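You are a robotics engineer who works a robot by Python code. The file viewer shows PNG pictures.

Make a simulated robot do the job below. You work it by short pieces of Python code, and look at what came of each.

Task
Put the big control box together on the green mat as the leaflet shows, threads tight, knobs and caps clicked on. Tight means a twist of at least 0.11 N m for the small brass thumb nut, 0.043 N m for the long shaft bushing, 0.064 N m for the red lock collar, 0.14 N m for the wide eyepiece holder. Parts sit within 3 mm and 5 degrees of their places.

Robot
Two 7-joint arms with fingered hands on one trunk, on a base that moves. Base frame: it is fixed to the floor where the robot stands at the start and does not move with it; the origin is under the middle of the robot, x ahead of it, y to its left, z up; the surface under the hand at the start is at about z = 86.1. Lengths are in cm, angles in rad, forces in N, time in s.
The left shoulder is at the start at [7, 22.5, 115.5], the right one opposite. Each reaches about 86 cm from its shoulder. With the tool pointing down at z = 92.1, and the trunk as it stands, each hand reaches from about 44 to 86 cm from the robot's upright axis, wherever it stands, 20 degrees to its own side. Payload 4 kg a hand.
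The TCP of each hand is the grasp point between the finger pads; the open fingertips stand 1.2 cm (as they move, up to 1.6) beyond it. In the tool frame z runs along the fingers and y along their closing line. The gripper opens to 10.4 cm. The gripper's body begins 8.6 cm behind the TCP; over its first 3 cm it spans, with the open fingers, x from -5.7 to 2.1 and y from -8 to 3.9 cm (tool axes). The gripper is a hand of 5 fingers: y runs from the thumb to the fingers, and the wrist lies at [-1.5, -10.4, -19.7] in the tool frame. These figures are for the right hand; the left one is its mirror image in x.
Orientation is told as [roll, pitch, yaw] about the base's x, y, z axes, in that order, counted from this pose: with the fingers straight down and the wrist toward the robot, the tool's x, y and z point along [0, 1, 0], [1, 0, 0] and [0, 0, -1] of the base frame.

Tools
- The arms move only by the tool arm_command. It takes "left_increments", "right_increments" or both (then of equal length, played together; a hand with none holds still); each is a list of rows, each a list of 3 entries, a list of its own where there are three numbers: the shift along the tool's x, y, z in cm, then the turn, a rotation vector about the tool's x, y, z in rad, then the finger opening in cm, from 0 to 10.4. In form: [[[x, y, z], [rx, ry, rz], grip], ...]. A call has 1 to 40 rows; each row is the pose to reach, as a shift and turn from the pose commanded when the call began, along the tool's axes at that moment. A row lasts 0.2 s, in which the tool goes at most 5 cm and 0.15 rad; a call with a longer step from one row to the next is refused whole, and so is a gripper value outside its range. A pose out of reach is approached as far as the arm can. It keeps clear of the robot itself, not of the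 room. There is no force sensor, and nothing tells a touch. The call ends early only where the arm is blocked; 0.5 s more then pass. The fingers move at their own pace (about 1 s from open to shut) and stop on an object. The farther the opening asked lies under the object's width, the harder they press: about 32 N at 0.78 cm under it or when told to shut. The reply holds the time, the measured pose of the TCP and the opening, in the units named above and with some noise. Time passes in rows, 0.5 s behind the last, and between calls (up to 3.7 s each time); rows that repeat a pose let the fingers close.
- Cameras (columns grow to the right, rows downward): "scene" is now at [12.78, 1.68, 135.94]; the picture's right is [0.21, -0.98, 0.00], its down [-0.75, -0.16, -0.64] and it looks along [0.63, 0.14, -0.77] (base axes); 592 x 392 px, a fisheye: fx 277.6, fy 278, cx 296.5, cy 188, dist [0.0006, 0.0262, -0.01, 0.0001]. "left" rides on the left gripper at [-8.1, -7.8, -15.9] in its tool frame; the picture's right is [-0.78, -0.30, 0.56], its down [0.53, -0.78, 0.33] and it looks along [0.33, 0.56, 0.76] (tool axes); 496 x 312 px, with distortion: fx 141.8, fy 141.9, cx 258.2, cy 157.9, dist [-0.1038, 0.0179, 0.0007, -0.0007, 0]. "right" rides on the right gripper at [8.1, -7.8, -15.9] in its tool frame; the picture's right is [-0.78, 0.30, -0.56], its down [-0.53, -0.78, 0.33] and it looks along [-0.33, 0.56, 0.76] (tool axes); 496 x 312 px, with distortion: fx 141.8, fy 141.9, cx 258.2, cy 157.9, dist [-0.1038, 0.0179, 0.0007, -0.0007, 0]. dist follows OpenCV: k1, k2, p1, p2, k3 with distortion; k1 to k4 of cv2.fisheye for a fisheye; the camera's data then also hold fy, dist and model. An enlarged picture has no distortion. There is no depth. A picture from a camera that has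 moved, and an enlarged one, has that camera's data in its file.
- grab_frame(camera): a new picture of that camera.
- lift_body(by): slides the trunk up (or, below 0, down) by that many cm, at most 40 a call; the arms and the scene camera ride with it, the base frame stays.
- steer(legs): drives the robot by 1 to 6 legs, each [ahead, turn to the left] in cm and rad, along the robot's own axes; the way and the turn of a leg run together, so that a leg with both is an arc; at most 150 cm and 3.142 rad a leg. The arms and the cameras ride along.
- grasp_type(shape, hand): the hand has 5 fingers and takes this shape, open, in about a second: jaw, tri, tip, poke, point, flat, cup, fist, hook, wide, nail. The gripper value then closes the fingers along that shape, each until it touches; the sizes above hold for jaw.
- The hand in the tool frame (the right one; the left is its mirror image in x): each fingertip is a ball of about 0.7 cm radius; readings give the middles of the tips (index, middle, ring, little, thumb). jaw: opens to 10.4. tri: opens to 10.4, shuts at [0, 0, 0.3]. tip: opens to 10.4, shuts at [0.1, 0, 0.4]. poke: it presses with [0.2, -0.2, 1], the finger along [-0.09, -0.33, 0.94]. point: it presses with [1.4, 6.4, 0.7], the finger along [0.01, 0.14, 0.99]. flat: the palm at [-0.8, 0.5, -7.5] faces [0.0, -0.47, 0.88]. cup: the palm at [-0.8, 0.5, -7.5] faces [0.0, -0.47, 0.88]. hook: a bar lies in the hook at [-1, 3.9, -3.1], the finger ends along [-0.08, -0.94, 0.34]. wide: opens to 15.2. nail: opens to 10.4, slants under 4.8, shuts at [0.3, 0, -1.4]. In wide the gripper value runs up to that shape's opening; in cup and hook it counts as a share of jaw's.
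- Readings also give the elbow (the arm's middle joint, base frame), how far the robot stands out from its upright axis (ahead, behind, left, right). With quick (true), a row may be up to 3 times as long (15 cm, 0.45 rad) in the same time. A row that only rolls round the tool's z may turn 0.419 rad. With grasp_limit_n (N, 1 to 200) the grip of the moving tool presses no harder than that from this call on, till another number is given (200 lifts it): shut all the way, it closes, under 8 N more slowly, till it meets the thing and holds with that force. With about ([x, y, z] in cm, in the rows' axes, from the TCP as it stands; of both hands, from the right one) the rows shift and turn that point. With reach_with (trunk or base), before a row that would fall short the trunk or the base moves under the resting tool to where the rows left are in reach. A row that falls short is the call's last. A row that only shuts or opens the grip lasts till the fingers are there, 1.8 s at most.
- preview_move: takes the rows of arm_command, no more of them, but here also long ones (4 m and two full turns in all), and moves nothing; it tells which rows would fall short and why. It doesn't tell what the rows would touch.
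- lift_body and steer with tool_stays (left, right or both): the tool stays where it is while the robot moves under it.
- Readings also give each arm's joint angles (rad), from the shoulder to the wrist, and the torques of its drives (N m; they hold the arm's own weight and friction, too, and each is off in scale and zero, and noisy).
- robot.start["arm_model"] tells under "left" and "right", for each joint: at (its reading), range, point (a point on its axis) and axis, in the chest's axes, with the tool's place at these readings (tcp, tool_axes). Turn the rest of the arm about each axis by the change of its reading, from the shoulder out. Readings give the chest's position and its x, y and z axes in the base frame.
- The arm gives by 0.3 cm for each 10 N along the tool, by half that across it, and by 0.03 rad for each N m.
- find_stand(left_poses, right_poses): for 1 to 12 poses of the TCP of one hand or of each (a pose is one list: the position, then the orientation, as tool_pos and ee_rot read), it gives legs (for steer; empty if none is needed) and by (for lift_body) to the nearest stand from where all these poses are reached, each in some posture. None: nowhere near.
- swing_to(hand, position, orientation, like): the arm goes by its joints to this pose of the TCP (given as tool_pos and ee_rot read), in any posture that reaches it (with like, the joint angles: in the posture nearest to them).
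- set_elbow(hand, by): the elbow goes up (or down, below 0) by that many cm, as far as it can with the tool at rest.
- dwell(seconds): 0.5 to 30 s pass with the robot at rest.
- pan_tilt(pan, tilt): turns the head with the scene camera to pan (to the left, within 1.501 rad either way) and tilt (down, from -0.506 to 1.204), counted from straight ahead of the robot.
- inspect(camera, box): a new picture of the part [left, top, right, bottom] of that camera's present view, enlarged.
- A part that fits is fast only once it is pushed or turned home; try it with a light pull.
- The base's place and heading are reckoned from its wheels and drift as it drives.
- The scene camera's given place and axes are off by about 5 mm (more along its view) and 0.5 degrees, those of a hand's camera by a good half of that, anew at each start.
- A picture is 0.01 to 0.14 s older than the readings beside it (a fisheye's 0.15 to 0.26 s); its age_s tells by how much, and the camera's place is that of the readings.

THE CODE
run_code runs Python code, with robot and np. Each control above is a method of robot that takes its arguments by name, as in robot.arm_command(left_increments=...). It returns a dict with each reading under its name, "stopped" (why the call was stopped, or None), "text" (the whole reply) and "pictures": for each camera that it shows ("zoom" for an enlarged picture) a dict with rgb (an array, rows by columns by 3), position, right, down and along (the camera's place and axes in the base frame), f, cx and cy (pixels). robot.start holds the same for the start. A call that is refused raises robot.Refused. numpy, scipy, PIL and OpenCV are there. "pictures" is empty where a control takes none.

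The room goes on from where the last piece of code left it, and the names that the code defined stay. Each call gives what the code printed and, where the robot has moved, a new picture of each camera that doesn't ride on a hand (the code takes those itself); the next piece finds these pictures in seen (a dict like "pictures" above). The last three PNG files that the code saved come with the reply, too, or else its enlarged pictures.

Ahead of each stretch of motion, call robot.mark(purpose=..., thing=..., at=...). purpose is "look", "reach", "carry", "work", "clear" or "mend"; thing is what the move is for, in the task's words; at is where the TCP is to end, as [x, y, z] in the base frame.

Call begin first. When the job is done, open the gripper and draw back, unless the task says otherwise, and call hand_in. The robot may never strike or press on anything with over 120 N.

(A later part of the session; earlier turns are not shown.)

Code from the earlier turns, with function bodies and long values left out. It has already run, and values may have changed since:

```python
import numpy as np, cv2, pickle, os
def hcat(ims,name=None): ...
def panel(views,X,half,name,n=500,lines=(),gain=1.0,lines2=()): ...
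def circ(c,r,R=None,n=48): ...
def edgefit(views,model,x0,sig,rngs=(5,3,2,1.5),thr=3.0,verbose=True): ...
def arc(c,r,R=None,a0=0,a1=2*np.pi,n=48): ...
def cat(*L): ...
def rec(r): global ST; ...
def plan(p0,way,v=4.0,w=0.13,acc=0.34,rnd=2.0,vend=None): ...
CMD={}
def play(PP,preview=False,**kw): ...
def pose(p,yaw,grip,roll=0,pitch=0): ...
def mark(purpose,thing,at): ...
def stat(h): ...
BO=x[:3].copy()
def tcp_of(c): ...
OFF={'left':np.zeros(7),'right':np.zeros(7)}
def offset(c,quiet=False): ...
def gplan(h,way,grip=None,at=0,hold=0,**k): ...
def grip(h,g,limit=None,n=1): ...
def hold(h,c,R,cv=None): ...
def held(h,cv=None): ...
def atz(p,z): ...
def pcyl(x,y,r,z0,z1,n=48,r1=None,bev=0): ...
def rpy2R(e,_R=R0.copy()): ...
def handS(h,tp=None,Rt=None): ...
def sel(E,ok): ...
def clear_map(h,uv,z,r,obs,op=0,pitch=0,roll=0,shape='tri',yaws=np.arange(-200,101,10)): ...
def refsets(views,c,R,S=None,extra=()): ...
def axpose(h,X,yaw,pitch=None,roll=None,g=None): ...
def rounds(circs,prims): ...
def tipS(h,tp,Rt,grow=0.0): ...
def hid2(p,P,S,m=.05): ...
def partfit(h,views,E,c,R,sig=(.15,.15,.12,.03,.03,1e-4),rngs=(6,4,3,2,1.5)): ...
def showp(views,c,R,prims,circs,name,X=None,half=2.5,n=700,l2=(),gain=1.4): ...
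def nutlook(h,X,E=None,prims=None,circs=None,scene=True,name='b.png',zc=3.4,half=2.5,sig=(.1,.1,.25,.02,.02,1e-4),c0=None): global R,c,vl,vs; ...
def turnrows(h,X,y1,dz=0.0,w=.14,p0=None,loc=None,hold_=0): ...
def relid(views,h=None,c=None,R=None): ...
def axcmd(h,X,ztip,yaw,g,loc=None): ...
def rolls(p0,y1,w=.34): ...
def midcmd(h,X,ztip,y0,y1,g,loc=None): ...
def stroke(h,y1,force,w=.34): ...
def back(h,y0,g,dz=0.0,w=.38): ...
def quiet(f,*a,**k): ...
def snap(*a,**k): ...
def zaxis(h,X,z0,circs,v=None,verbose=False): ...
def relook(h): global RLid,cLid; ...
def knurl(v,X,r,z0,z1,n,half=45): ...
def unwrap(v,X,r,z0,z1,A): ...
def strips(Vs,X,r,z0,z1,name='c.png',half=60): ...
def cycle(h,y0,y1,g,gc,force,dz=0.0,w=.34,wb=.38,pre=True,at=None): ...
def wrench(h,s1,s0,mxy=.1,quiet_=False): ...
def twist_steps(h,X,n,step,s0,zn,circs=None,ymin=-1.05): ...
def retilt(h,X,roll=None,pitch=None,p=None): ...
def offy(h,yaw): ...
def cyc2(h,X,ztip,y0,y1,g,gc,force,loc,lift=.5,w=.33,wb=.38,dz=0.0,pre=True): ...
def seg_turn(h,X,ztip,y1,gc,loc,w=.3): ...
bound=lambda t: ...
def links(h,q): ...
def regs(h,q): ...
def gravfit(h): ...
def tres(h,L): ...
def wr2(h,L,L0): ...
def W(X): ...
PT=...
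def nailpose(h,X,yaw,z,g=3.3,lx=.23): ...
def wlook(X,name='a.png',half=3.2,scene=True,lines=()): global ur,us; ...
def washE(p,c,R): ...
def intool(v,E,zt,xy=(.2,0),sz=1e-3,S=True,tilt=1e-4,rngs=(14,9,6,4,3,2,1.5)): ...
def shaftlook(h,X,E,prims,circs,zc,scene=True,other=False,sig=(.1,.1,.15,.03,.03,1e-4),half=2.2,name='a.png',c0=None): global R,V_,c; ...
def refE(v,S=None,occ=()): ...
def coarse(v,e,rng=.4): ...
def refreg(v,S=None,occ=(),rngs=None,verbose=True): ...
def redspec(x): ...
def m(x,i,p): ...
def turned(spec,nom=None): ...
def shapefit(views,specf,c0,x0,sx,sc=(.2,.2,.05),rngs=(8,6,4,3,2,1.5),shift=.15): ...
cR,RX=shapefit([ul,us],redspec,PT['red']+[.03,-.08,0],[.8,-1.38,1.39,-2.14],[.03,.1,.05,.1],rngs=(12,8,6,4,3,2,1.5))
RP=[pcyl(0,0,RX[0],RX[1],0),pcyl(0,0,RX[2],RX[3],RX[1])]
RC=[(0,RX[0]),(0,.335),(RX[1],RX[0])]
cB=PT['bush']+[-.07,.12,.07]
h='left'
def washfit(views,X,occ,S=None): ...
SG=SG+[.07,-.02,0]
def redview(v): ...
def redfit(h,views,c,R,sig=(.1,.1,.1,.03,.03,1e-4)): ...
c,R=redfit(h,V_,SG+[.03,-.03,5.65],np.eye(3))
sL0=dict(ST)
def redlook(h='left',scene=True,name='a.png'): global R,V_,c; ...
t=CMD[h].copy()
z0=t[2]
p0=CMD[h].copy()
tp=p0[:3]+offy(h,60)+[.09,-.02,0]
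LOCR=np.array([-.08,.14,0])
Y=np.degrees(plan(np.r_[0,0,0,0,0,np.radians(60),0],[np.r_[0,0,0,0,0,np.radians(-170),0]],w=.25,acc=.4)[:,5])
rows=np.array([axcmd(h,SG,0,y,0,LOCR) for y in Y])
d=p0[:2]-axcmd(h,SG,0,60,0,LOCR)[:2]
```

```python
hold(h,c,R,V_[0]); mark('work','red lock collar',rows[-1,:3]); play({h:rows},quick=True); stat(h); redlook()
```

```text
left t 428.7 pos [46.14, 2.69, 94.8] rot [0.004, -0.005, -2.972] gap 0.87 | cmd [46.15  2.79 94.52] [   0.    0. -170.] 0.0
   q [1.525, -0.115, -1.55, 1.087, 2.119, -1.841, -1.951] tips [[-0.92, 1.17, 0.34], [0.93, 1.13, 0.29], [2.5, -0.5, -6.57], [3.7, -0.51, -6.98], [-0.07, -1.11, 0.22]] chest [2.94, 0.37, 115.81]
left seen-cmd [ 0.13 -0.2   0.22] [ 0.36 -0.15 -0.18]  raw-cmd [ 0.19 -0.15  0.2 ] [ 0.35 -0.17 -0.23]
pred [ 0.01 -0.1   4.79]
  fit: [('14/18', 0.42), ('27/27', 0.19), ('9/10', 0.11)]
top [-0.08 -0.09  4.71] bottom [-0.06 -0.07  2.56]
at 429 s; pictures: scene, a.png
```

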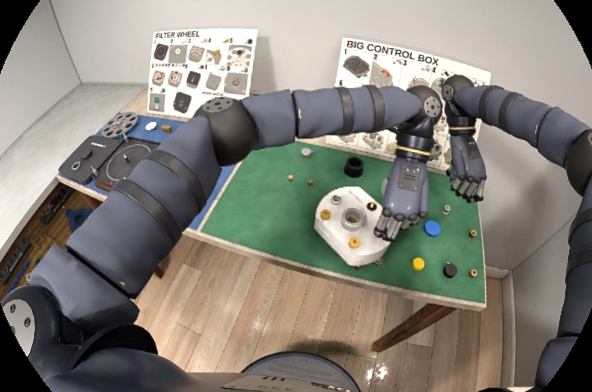

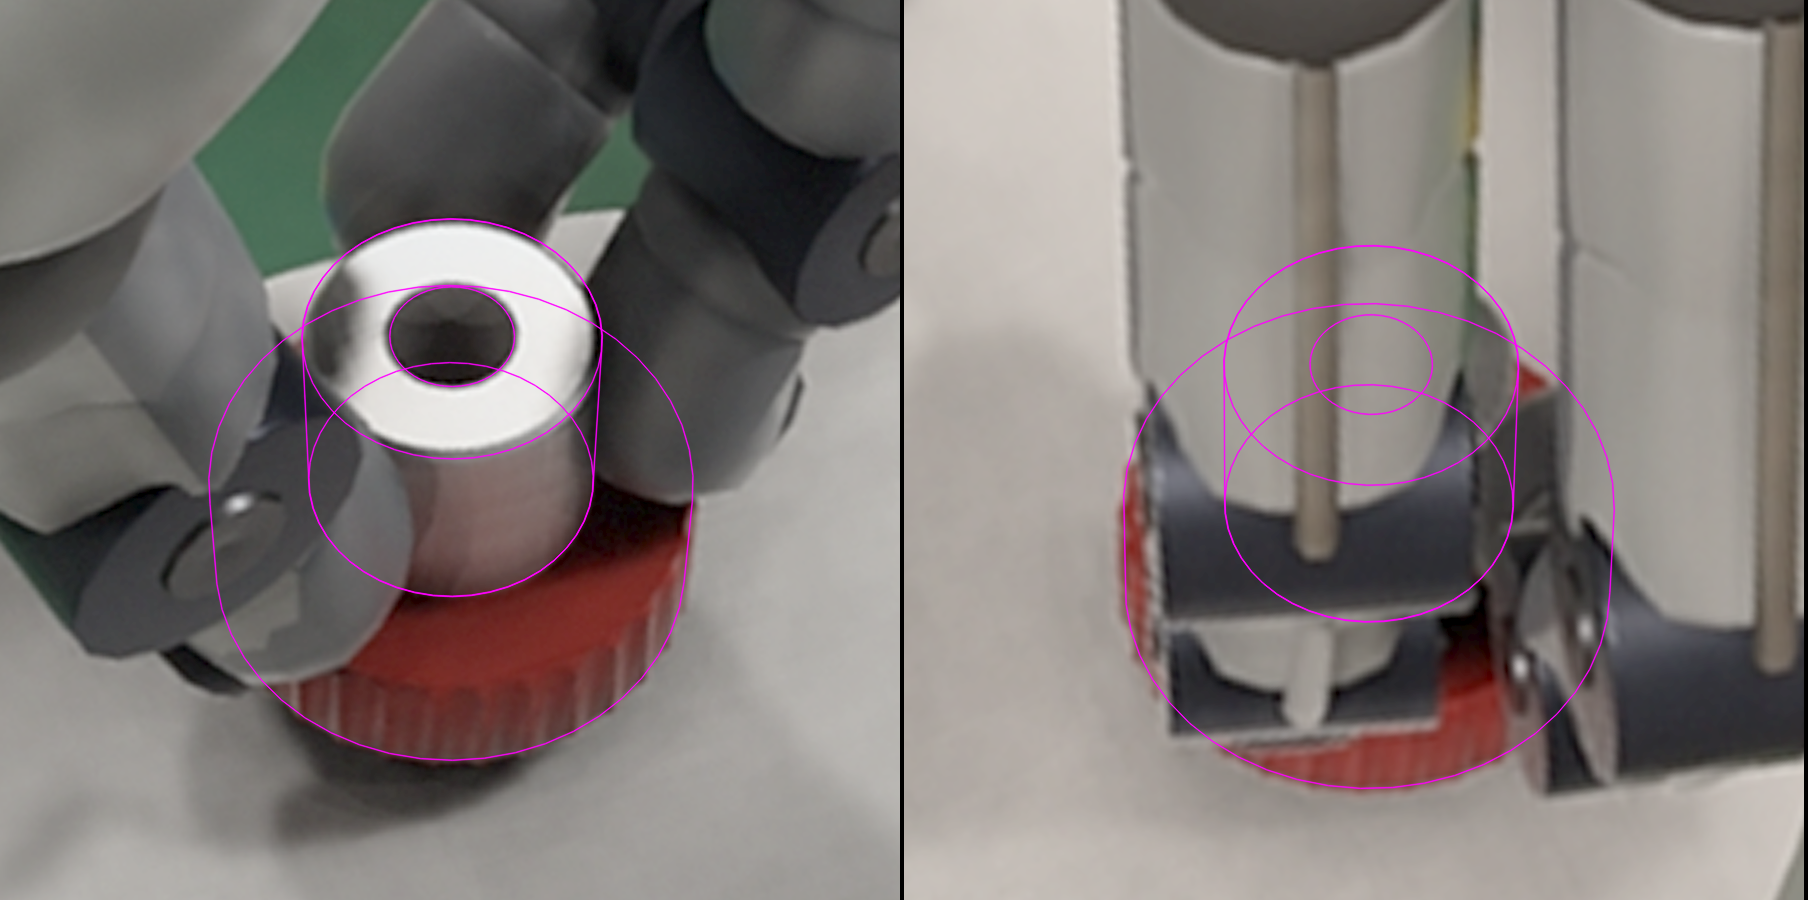

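```python
print(ST["left joints allow a turn about the tool's z of"], robot.start['arm_model']['left']['range'])
for ya,yb in((-170,-215),(-170,85)):
    Y=np.linspace(ya,yb,int(abs(yb-ya)/20)+2)[1:]; print(play({h:np.array([axcmd(h,SG,4.26,y,0,LOCR) for y in Y])},preview=True))
def ztop(h,X,z0,r=.805,rh=.335,v=None,occ=None):
    if v is None:
        v=snap(h,BO+[1.5,-1.5,2],11,1.2,add=False); S=handS(h,*tcp_of(v)); v=refreg(v,S,occ or [pcyl(X[0],X[1],1.5,X[2]+2,X[2]+z0)],verbose=False)
    tp,Rt=tcp_of(v); S1=tipS(h,tp,Rt,.05); a=np.arctan2(*(v['position']-X)[1::-1]); lat=np.array([-np.sin(a),np.cos(a),0])
    E=cat(arc([0,0,-.03],r,None,a+1.6,a+4.7,24),arc([0,0,-.01],rh,None,a-1.3,a+1.3,10)); E=sel(E,~hid2(v,E[0]+X+[0,0,z0],S1))
    x=edgefit([v],lambda x,i,p:[e+X+[0,0,x[0]]+lat*x[1] for e in E],[z0,0],[.3,.1],rngs=(7,4,3,2,1.5),verbose=False)
    a=offset(v,quiet=True); print('  height %.3f side %.2f'%tuple(x),'off',a[:3].round(2),'in tool',(Rt.T@(X+[0,0,x[0]]-tp)).round(2)); return x[0],v
z_,v=ztop(h,SG,4.8); print(CMD[h][2],axcmd(h,SG,4.26,-170,0,LOCR)[2])
```

```text
[1.222, -4.712] [[-1.15192, 2.96706], [-0.40143, 2.56563], [-2.56563, 2.56563], [0.03491, 2.51327], [-2.86234, 2.86234], [-2.00713, 2.00713], [-3.00197, 3.00197]]
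every row is in reach
left fingertips at the last pose, as now bent (base frame): [[45.7, 4.0, 94.4], [44.6, 2.5, 94.5], [45.0, 0.3, 101.3], [44.3, -0.7, 101.8], [47.0, 1.9, 94.5]]
every row is in reach
left fingertips at the last pose, as now bent (base frame): [[47.0, 3.8, 94.4], [45.2, 3.9, 94.5], [43.4, 2.5, 101.3], [42.2, 2.6, 101.8], [45.9, 1.6, 94.5]]
  height 4.845 side 0.02 off [ 0.13 -0.2   0.22] in tool [-0.12  0.1  -0.23]
94.51574365058661 94.78767274796144
at 429 s; pictures: scene, 5399_zoom.png, 5400_zoom.png, 5401_zoom.png
```

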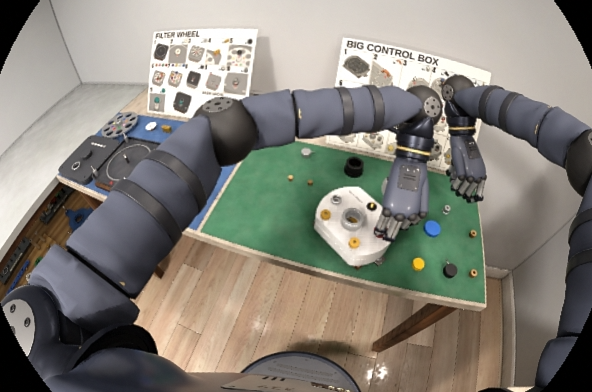

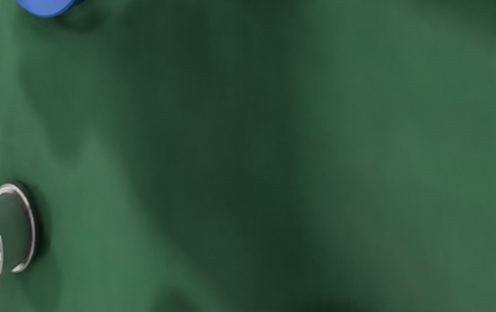

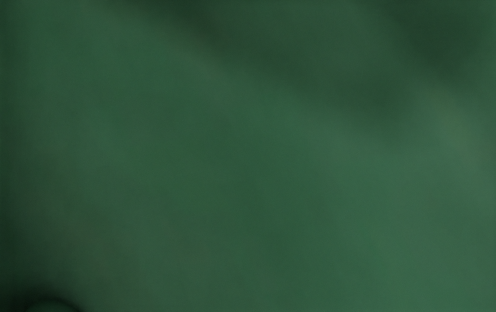

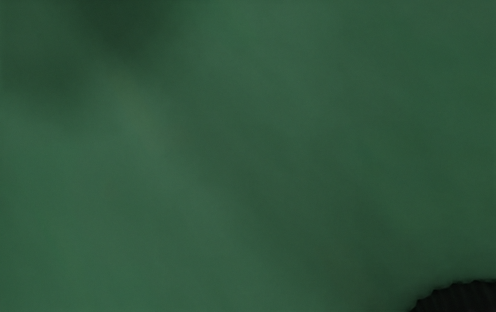

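```python
LOCR=np.array([-.08,.12,0])
for i in range(2):
    t=cyc2(h,SG,z_-.52,75,-190,2.1,.6,12,LOCR,lift=.25,dz=-.14); z_,v=ztop(h,SG,z_-.05)
    if t[[0,1,4],2].min()<.1 or t[4,1]>-.9: break
panel([v],SG+[0,0,3.8],2.6,'a.png',700,gain=1.5,lines=[circ(SG+[0,0,z_],.8)]);
```

```text
t 436.2 tq [-0.13, 0.71, -0.47, 0.05] tips [[-0.78, 1.07, 0.29], [0.93, 1.13, 0.29], [-0.03, -1.02, 0.27]]
  height 4.874 side -0.05 off [ 0.21 -0.2   0.09] in tool [-0.13  0.17 -0.19]
  t 444.0 tq [0.19, 0.65, -0.37, 0.08] tips [[-0.91, 1.08, 0.4], [0.93, 1.05, 0.26], [-0.02, -1.09, 0.23]]
  height 4.730 side -0.05 off [ 0.19 -0.21  0.04] in tool [-0.14  0.15 -0.06]
at 444 s; pictures: scene, a.png
```

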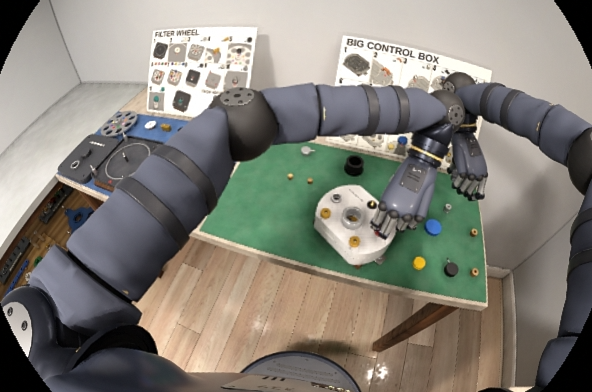

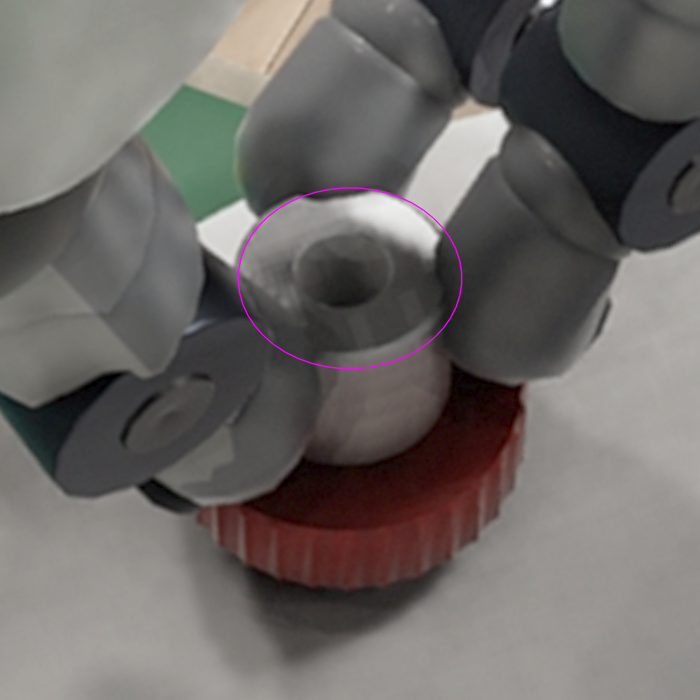

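```python
def zred(v,z0=4.8,X=None):
    X=SG if X is None else X; u=redview(v); a=np.arctan2(*(v['position']-X)[1::-1]); lat=np.array([-np.sin(a),np.cos(a),0])
    E=cat(arc([0,0,RX[3]],1.385,None,a-.6,a+1.3,30),arc([0,0,RX[1]],RX[0],None,a-.2,a+.8,8))
    x=edgefit([u],lambda x,i,p:[e+X+[0,0,x[0]]+lat*x[1] for e in E],[z0,0],[.3,.1],rngs=(9,6,4,3,2,1.5),verbose=True); print('  red height %.3f side %.2f'%tuple(x)); return x[0]
zred(V_[0]); zred(v)
us=refreg(snap('scene',BO+[0,0,2],12,1.2,add=False),handS('left'),verbose=False)
hcat([panel([u],SG+[0,0,3.6],2.4,None,620,gain=1.5,lines=[circ(SG+[0,0,4.8-2.15],1.385),circ(SG+[0,0,4.8],.335)],lines2=[circ(SG+[0,0,2.01],1.085)]) for u in (V_[0],v,us)],'a.png')
```

```text
fit: [('32/38', 0.31)]
  red height 4.884 side 0.00
  fit: [('35/38', 0.34)]
  red height 4.813 side -0.05
at 444 s; pictures: a.png
```

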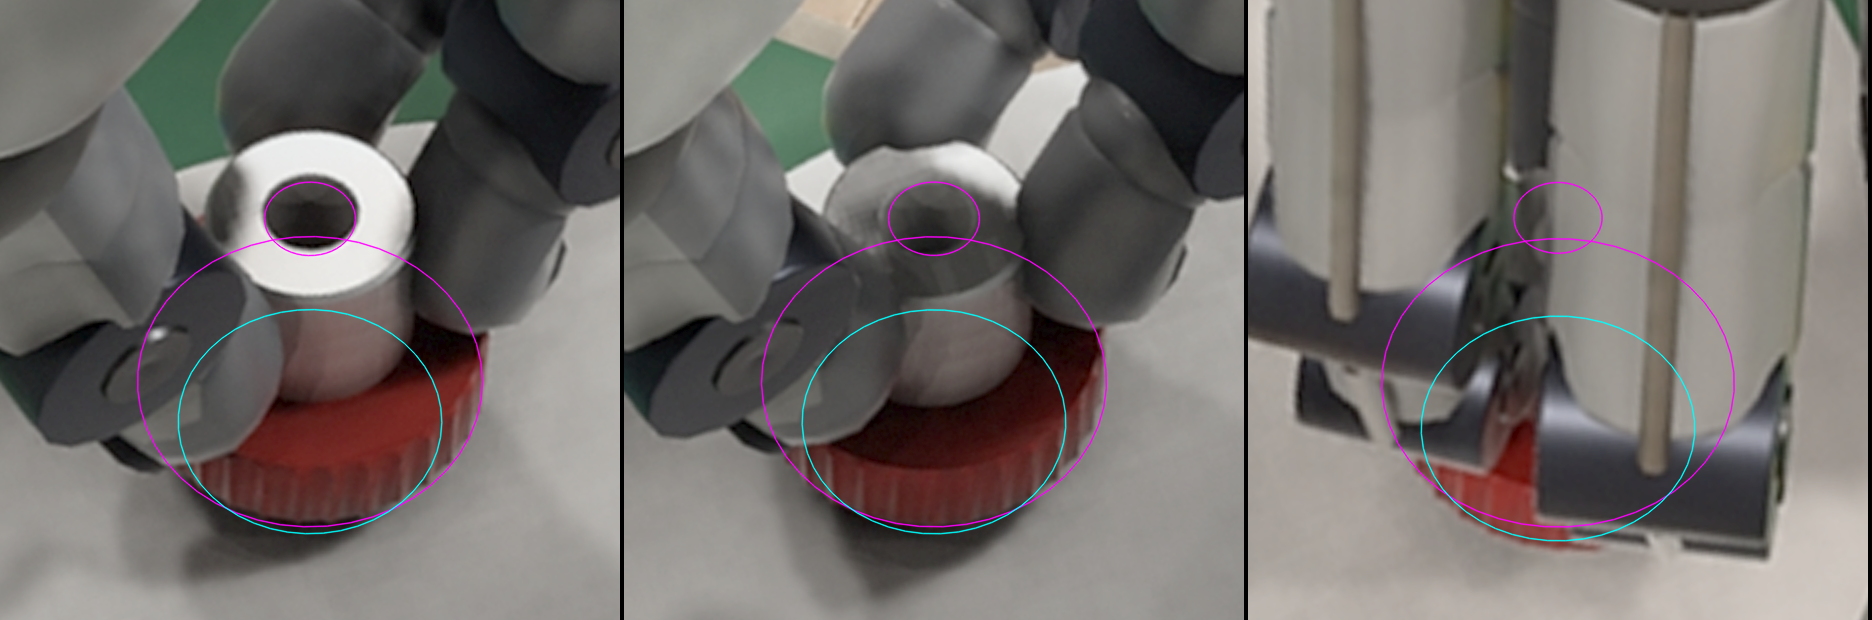

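```python
def lookred(h='left',z0=4.7):
    v=snap(h,BO+[1.5,-1.5,2],11,1.2,add=False); S=handS(h,*tcp_of(v)); v=refreg(v,S,[pcyl(SG[0],SG[1],1.5,SG[2]+2,SG[2]+z0)],verbose=False)
    a=offset(v,quiet=True); print('  off',a[:3].round(2),end=''); return quiet(zred,v,z0),v
z_=4.81; SG2=SG+[-.04,0,0]
for i in range(2):
    t=cyc2(h,SG2,z_-.64,75,-190,2.1,.7,11,LOCR,lift=.25,dz=-.1); z_,v=lookred(h,z_-.04); print(' z %.3f'%z_)
    if t[[0,1,4],2].min()<.1 or t[4,1]>-.9: break
panel([v],SG+[0,0,3.8],2.6,'a.png',700,gain=1.5,lines=[circ(SG+[0,0,z_-2.15],1.385)]);
```

```text
t 451.7 tq [0.37, 0.61, -0.38, 0.09] tips [[-0.76, 1.2, 0.44], [0.93, 0.96, 0.16], [0.05, -1.14, 0.33]]
  off [ 0.19 -0.2   0.06] z 4.655
  t 459.6 tq [0.15, 0.13, -0.92, 0.08] tips [[-0.99, 1.23, 0.42], [0.88, 0.82, 0.19], [0.05, -1.14, 0.33]]
  off [ 0.22 -0.28  0.03] z 4.547
at 460 s; pictures: scene, a.png
```

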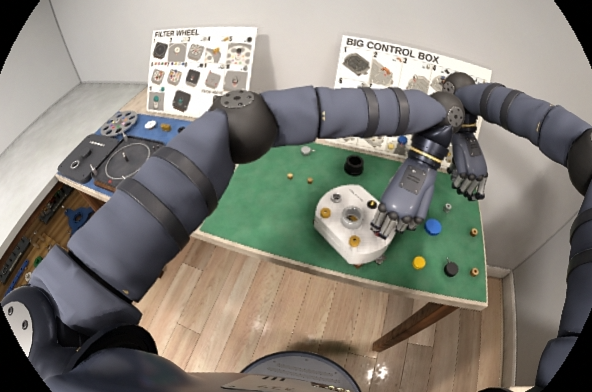

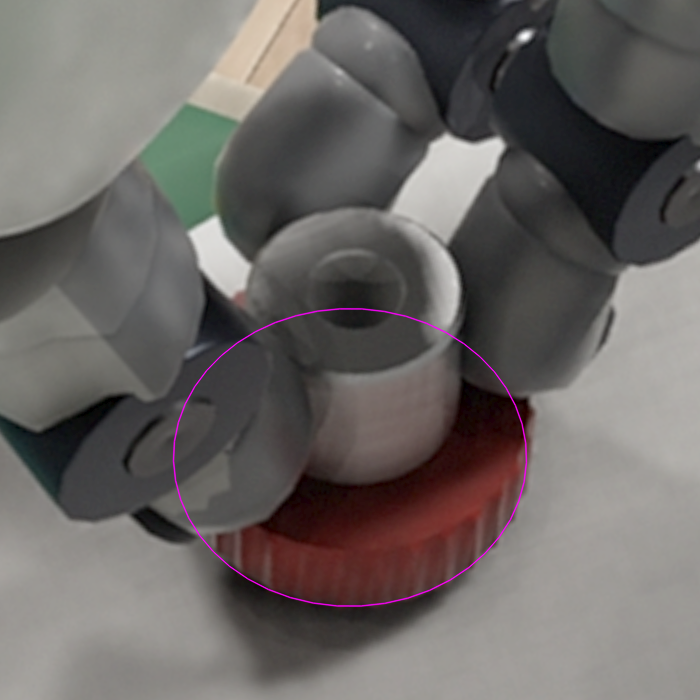

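```python
def swingback(h,X,ztip,y0,g,loc,lift=.25,wb=.38,limit=None):
    ya=np.degrees(CMD[h][5]); a=CMD[h].copy(); a[6]=g; a[5]+=.003; rows=[a,axcmd(h,X,ztip+lift*.6,ya+.5,g,loc)]
    for y in np.degrees(plan(np.r_[0,0,0,0,0,np.radians(ya),0],[np.r_[0,0,0,0,0,np.radians(y0),0]],w=wb,acc=.5)[:,5]):
        s=(y-ya)/(y0-ya); rows.append(axcmd(h,X,ztip+lift*min(1,(1-s)*3),y,g,loc))
    play({h:np.array(rows)},quick=True)
swingback(h,SG2,3.92,70,2.2,LOCR); s0=dict(ST)
def redfull(h='left',z0=4.45,name='a.png'):
    global V_
    v=snap(h,BO+[1.5,-1.5,2],11,1.2,add=False); S=handS(h,*tcp_of(v)); occ=[pcyl(SG[0],SG[1],1.5,SG[2]+2,SG[2]+z0)]
    V_=[refreg(v,S,occ,verbose=False),refreg(snap('scene',BO+[0,0,2],12,1.2,add=False),S,occ,verbose=False)]; offset(V_[0])
    c,R=redfit(h,V_,SG+[-.04,0,z0],np.eye(3),(.1,.1,.15,1e-4,1e-4,1e-4)); print('top',(c-SG).round(3))
    showp(V_,c,R,RP,RC,name,SG+[0,0,3.5],2.5,n=900,gain=1.6); return c
c=redfull()
```

```text
left seen-cmd [ 0.23 -0.3   0.07] [0.36 0.02 0.29]  raw-cmd [-0.   -0.39 -0.06] [-0.08 -0.16  0.12]
  fit: [('21/22', 0.11), ('26/29', 0.18), ('25/27', 0.33)]
top [-0.01  0.    4.45]
at 464 s; pictures: scene, a.png
```

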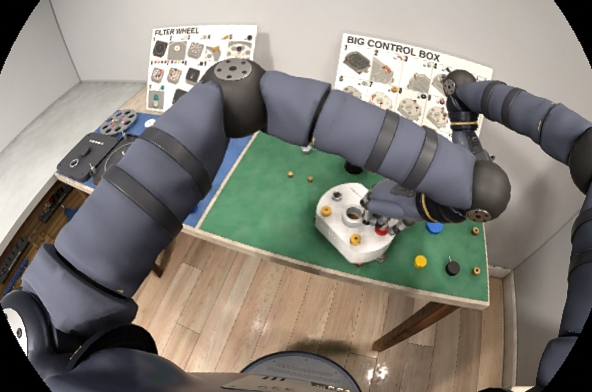

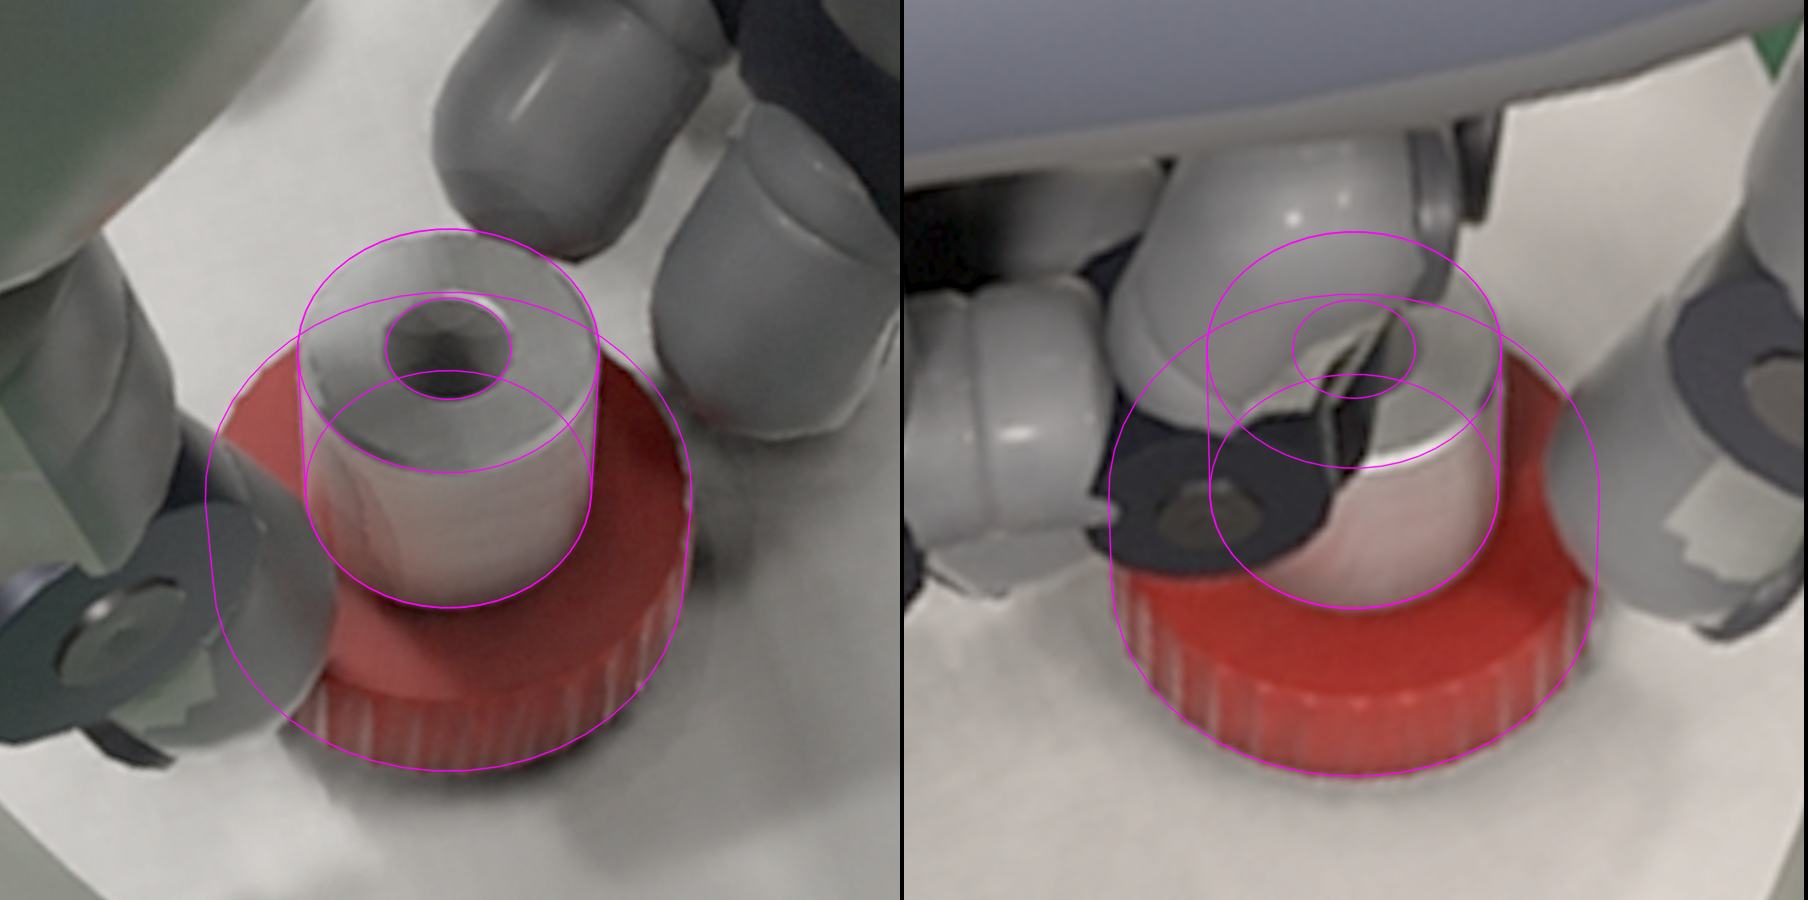

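```python
LOCR=np.array([-.08,.14,0])
t=cyc2(h,SG,4.45-.52,70,-190,2.2,.7,11,LOCR,dz=-.08,pre=False); z_,v=lookred(h,4.45); print(' z %.3f'%z_)
swingback(h,SG,3.85,70,2.2,LOCR); s0=dict(ST); c=redfull(z0=4.38)
```

```text
t 467.8 tq [-0.24, -0.24, -0.53, 0.07] tips [[-0.93, 1.23, 0.54], [0.96, 0.75, 0.44], [-0.03, -1.16, 0.27]]
  off [ 0.22 -0.29  0.04] z 4.398
left seen-cmd [ 0.3  -0.32  0.04] [ 0.43 -0.18  0.75]  raw-cmd [-0.03 -0.26  0.01] [ 0.05 -0.27  0.08]
  fit: [('20/22', 0.13), ('26/28', 0.22), ('24/30', 0.31)]
top [ 0.04 -0.01  4.41]
at 472 s; pictures: scene, a.png
```

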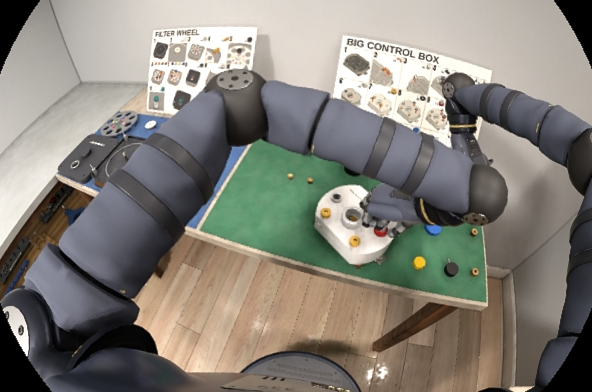

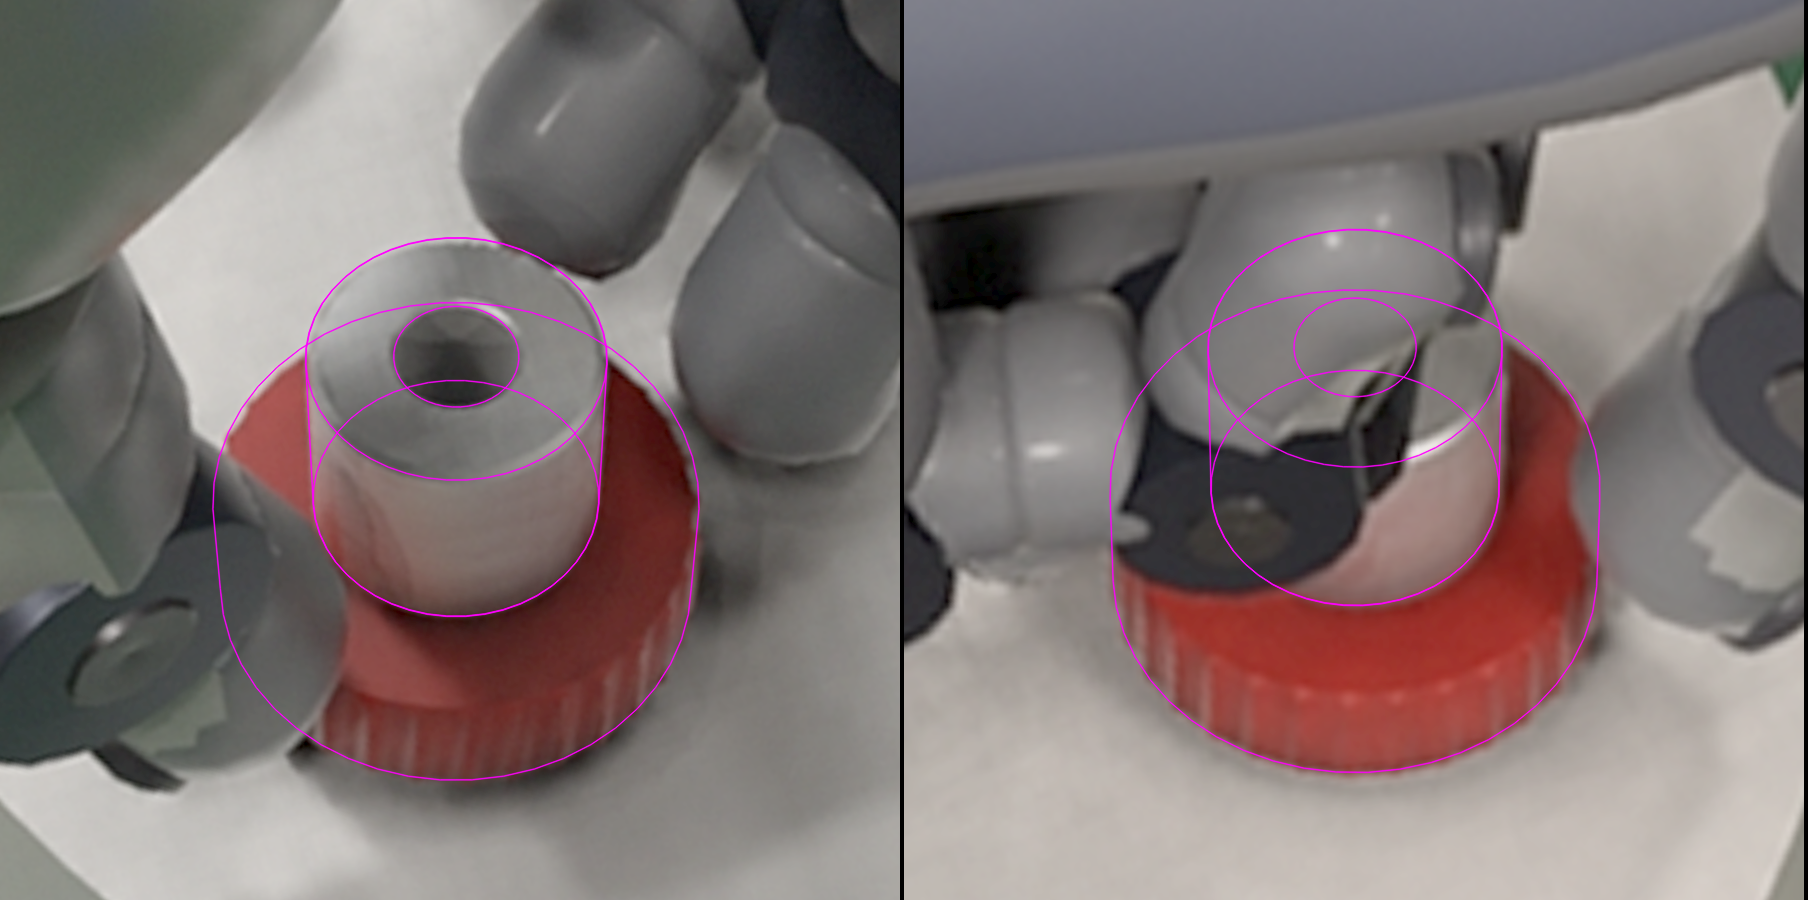

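```python
def knurl(v,X,r,z0,z1,A):
    g_=unwrap(v,X,r,z0,z1,A).astype(np.float32)[...,1]; return g_
def twistlook(h,X,n,step,s0,zn,r,z0,z1,first=True,occr=1.5,ymin=-.8):
    out=[]
    for i in range(n+1):
        if i:
            t=CMD[h].copy(); p=turnrows(h,X,np.degrees(t[5])-step,w=.3); play({h:p[-1:]})
        elif not first: continue
        tt=np.array(ST[h+'_fingertips']); v=snap(h,BO+[1.5,-1.5,2],11,1.2,add=False); S=handS(h,*tcp_of(v)); v=refreg(v,S,[pcyl(X[0],X[1],occr,X[2]+2,X[2]+zn)],verbose=False); offset(v,quiet=True); out.append(v)
        a=dict(ST); b=dict(ST); a[h+'_joint torques']=tres(h,ST); b[h+'_joint torques']=tres(h,s0); w,Rt=wrench(h,a,b,quiet_=True)
        print(round(np.degrees(CMD[h][5])),'tips',tt[[0,1,4]].tolist(),'F',(Rt.T@w[:3]).round(1),'Mz %.2f'%w[5],'off',OFF[h][:3].round(2))
        if tt[4,1]>ymin or tt[[0,1,4],2].min()<.05: break
    return out
grip(h,0,7); play({h:np.array([CMD[h]])},grasp_limit_n=11)
Vs=twistlook(h,SG,4,3,s0,4.41,1.39,2.3,3.05); strips(Vs,SG,1.39,2.3,3.05)
```

```text
70 tips [[-0.81, 1.29, 0.37], [0.9, 1.14, 0.32], [-0.08, -1.31, 0.25]] F [ 0.4 -0.5  0.1] Mz 0.05 off [ 0.29 -0.31  0.02]
67 tips [[-0.88, 1.19, 0.55], [0.9, 1.14, 0.32], [-0.13, -1.19, 0.26]] F [0.2 0.5 1. ] Mz 0.05 off [ 0.29 -0.33  0.01]
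64 tips [[-0.85, 1.22, 0.42], [0.9, 1.14, 0.32], [-0.13, -1.19, 0.26]] F [-0.1  0.6  0.8] Mz 0.01 off [ 0.26 -0.32  0.03]
61 tips [[-0.85, 1.22, 0.42], [0.9, 1.0, 0.27], [0.0, -1.16, 0.25]] F [-0.7  0.4 -1.9] Mz 0.03 off [ 0.29 -0.38  0.06]
58 tips [[-0.85, 1.22, 0.42], [0.9, 1.0, 0.27], [0.0, -1.16, 0.25]] F [-1.2  1.1 -1.6] Mz -0.07 off [ 0.29 -0.39  0.09]
at 476 s; pictures: scene, c.png
```

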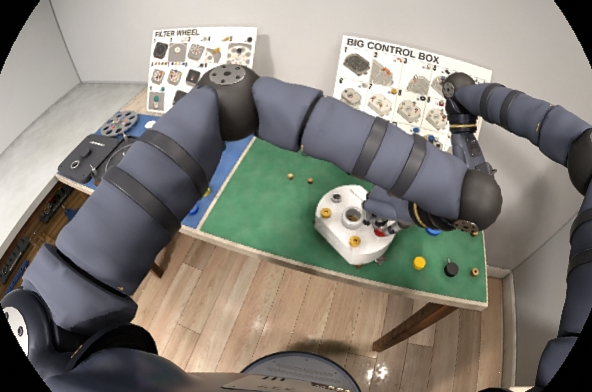

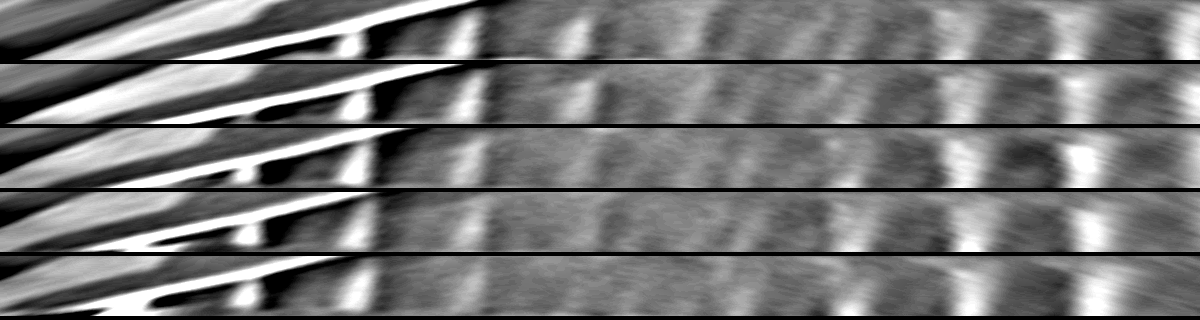

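```python
Vs2=twistlook(h,SG,5,4,s0,4.41,1.39,2.3,3.05,first=False); strips(Vs[-1:]+Vs2,SG,1.39,2.3,3.05)
panel([Vs2[-1]],SG+[0,0,3.6],2.6,'a.png',700,gain=1.5);
```

```text
54 tips [[-0.85, 1.22, 0.42], [0.9, 1.0, 0.27], [-0.14, -1.2, 0.28]] F [0.5 0.7 0.4] Mz -0.03 off [ 0.27 -0.37  0.09]
50 tips [[-0.85, 1.22, 0.42], [0.9, 1.0, 0.27], [-0.14, -1.2, 0.28]] F [-0.4  0.5 -1.4] Mz -0.13 off [ 0.25 -0.37  0.11]
46 tips [[-0.85, 1.22, 0.42], [0.9, 1.0, 0.27], [-0.14, -1.2, 0.28]] F [1.2 0.7 0.8] Mz -0.02 off [ 0.2  -0.35  0.11]
42 tips [[-0.91, 1.35, 0.35], [0.94, 0.93, 0.35], [0.17, -1.12, 0.25]] F [-0.3  3.   1.1] Mz -0.09 off [ 0.19 -0.31  0.09]
38 tips [[-0.94, 1.13, 0.38], [0.94, 0.93, 0.35], [0.4, -1.08, 0.15]] F [-1.   0.2  0.3] Mz -0.08 off [ 0.14 -0.27  0.14]
at 480 s; pictures: scene, c.png, a.png
```

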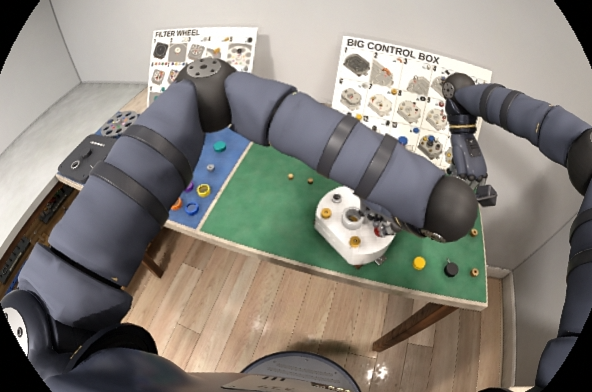

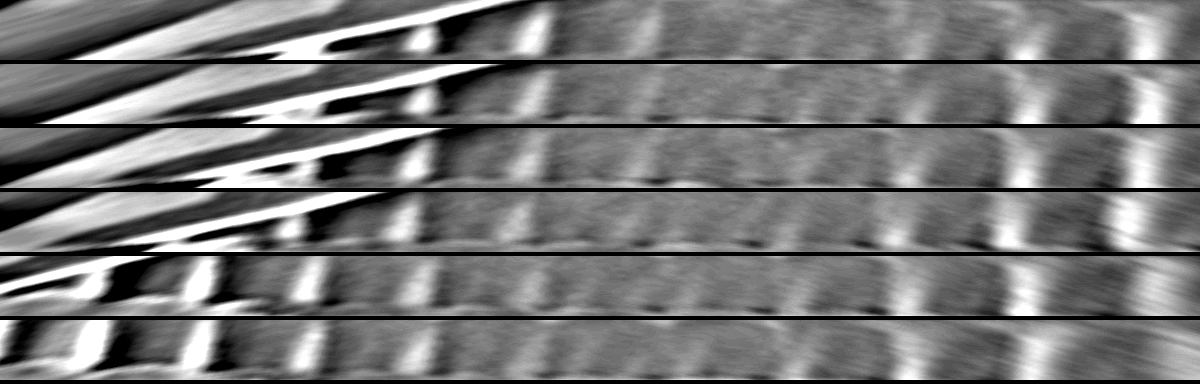

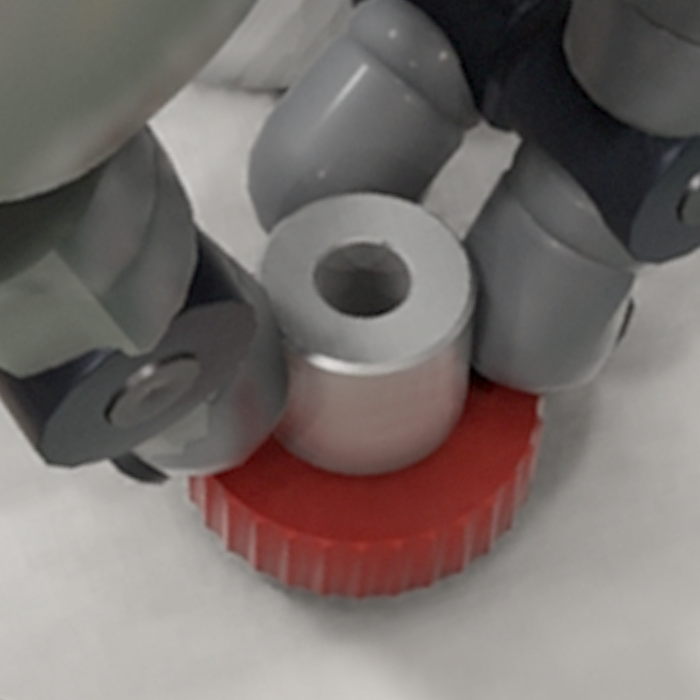

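```python
s1=dict(ST); mark('clear','red lock collar',CMD[h][:3]+[0,0,3]); grip(h,2.6,11); wr2(h,s1,ST)
r=robot.grasp_type(shape='tri',hand='right'); rec(r); CMD['right'][6]=10.4; print(r['right_fingertips'])
cS=PT['sk'].copy()
PL=gplan('left',[atz(CMD['left'],98),pose([56,17,98.5],20,4.2),pose([cS[0],cS[1],94],0,4.2),pose([cS[0],cS[1],89.8],0,4.2)],4.2,at=2)
PR=gplan('right',[pose([cB[0]-.1,cB[1],89.8],-115,3.0)],3.0,v=1.0); PR=np.vstack([[np.r_[CMD['right'][:6],3.0]]*4,PR])
print(len(PL),len(PR)); mark('reach','long shaft bushing',PR[-1,:3]); play({'left':PL,'right':PR}); stat('left'); stat('right')
MOUNT=[pcyl(SG[0],SG[1],1.45,BO[2]+2,BO[2]+3.1),pcyl(SG[0],SG[1],.85,BO[2]+2,BO[2]+4.45)]
ur=snap('right',cB-[0,0,.5],4,1.2,add=False); us=snap('scene',cB-[0,0,.5],4,1.2,add=False); offset(ur)
hcat([panel([v],cB+[0,0,-.7],1.8,None,900,gain=1.4,lines=[circ(cB,.8),circ(cB,.335),circ(cB-[0,0,1.5],.95)]) for v in (ur,us)],'a.png')
```

```text
F tool [-1.4  0.5 -0.1] Mz -0.111 +- 0.066 res [-0.5 -1.5  0.  -1.1  0.1 -0.3 -0.1]
[[0.81, 5.8, 0.25], [-0.82, 5.44, 0.54], [-2.55, -0.77, -5.52], [-3.57, -0.84, -6.26], [0.09, -5.73, 0.2]]
12 10
left t 485.0 pos [65.24, 27.48, 89.9] rot [0.0, 0.001, -0.004] gap 3.92 | cmd [65.23 27.58 89.8 ] [0. 0. 0.] 4.2
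   q [1.576, 0.499, -1.766, 1.401, 1.136, -0.894, 0.838] tips [[-0.88, 2.86, 0.39], [0.92, 2.78, 0.35], [2.55, -0.63, -5.56], [3.72, -0.86, -6.11], [0.02, -2.89, 0.33]] chest [2.92, 0.44, 115.62]
right t 485.0 pos [63.44, -11.42, 89.61] rot [-0.002, 0.0, -2.01] gap 2.93 | cmd [ 63.4  -11.46  89.8 ] [   0.    0. -115.] 3.0
   q [1.801, 0.424, -2.206, 1.246, -1.292, 1.784, -0.188] tips [[0.9, 2.23, 0.46], [-0.95, 2.22, 0.38], [-2.55, -0.77, -5.52], [-3.57, -0.84, -6.26], [0.07, -2.33, 0.32]] chest [2.92, 0.44, 115.62]
right seen-cmd [ 0.26 -0.17 -0.02] [-0.12  0.02 -0.12]  raw-cmd [ 0.26 -0.17 -0.02] [-0.12  0.02 -0.12]
at 485 s; pictures: scene, a.png
```

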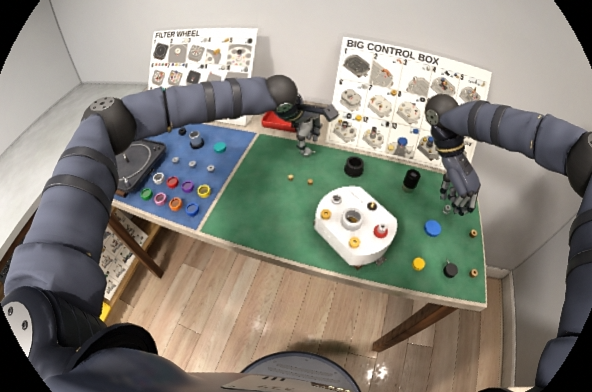

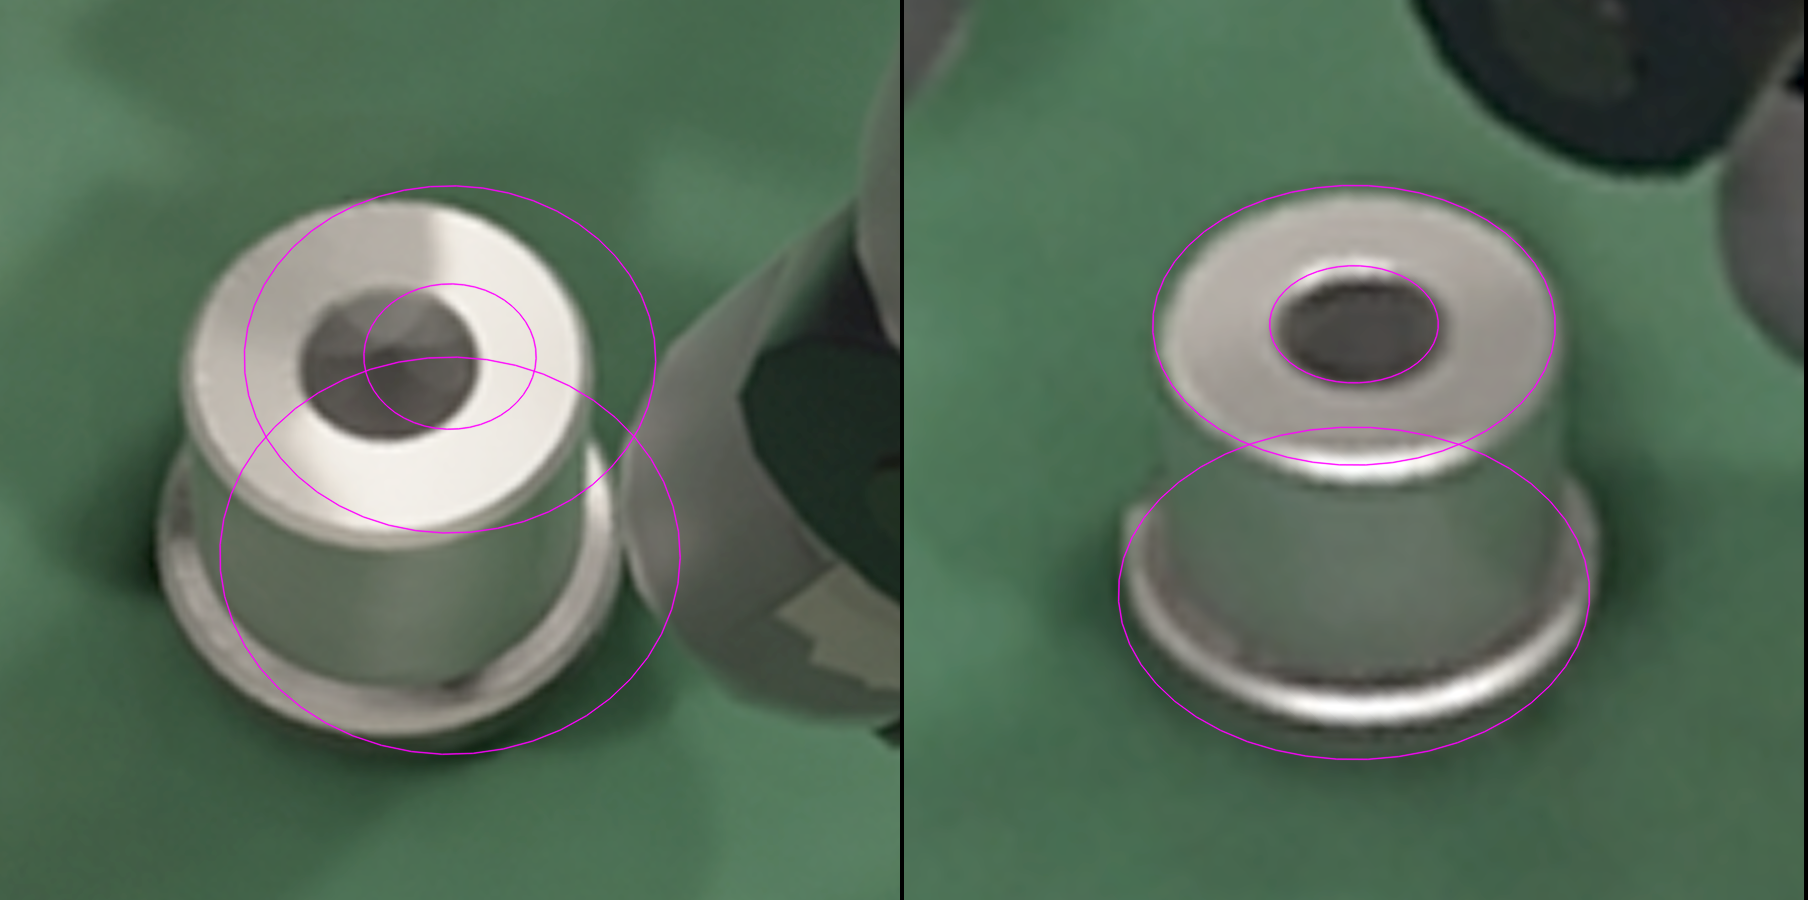

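```python
def bushspec(x): return ([(-.03,x[0],1.7,4.6),(0,.34,-1.3,1.3),(x[1],x[0],-1.2,1.2),(x[1]-.05,x[2],-1.7,1.7)],[(x[0],x[1]+.3,-.15)])
cb,BX=shapefit([ur,us],bushspec,cB+[.08,-.23,0],[.8,-1.3,.95],[.03,.1,.05],rngs=(10,8,6,4,3,2,1.5),shift=.2)
bushE=turned(bushspec(BX)); BP=[pcyl(0,0,BX[0],BX[1],0),pcyl(0,0,BX[2],-1.5,BX[1])]; BC=[(0,BX[0]),(0,.34),(BX[1],BX[0])]
h='right'; c_,R_=intool(ur,bushE,2.1,xy=(0,.1),sz=.12); showp([ur],c_,R_,BP,BC,'a.png',c_-[0,0,.7],1.8)
tp,Rt=tcp_of(ur); d=Rt.T@(c_-tp)-[.03,.14,-.08]; t=CMD[h].copy(); t[:3]+=rpy2R(t[3:6])@d; print(t)
mark('reach','long shaft bushing',t[:3]); play({h:gplan(h,[atz(t,t[2]+1.4),t],3.0,v=1.0)}); stat(h)
ur=snap('right',cB-[0,0,.5],4,1.2,add=False); c_,R_=intool(ur,bushE,-.08,xy=(.03,.14),sz=.12); showp([ur],c_,R_,BP,BC,'b.png',c_-[0,0,.7],2.8)
```

```text
fit: [('49/67', 0.25), ('48/67', 0.33)]
[ 63.63 -11.68  87.68   0.8   -1.52   0.78   0.97  -0.19  -1.15]
  fit: [('50/67', 0.31)]
  in tool [0.   0.06 2.09] lean [-0.1 -0. ]
[ 63.41 -11.38  87.63   0.     0.    -2.01   3.  ]
right t 486.2 pos [63.46, -11.38, 87.52] rot [-0.004, 0.0, -2.01] gap 2.93 | cmd [ 63.41 -11.38  87.63] [   0.    0. -115.] 3.0
   q [1.756, 0.412, -2.21, 1.223, -1.306, 1.752, -0.185] tips [[0.9, 2.23, 0.46], [-0.95, 2.22, 0.38], [-2.55, -0.77, -5.52], [-3.57, -0.84, -6.26], [0.07, -2.33, 0.32]] chest [2.92, 0.45, 115.62]
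  fit: [('50/67', 0.25)]
  in tool [-0.01  0.2  -0.09] lean [-0.2  0. ]
at 486 s; pictures: scene, a.png, b.png
```

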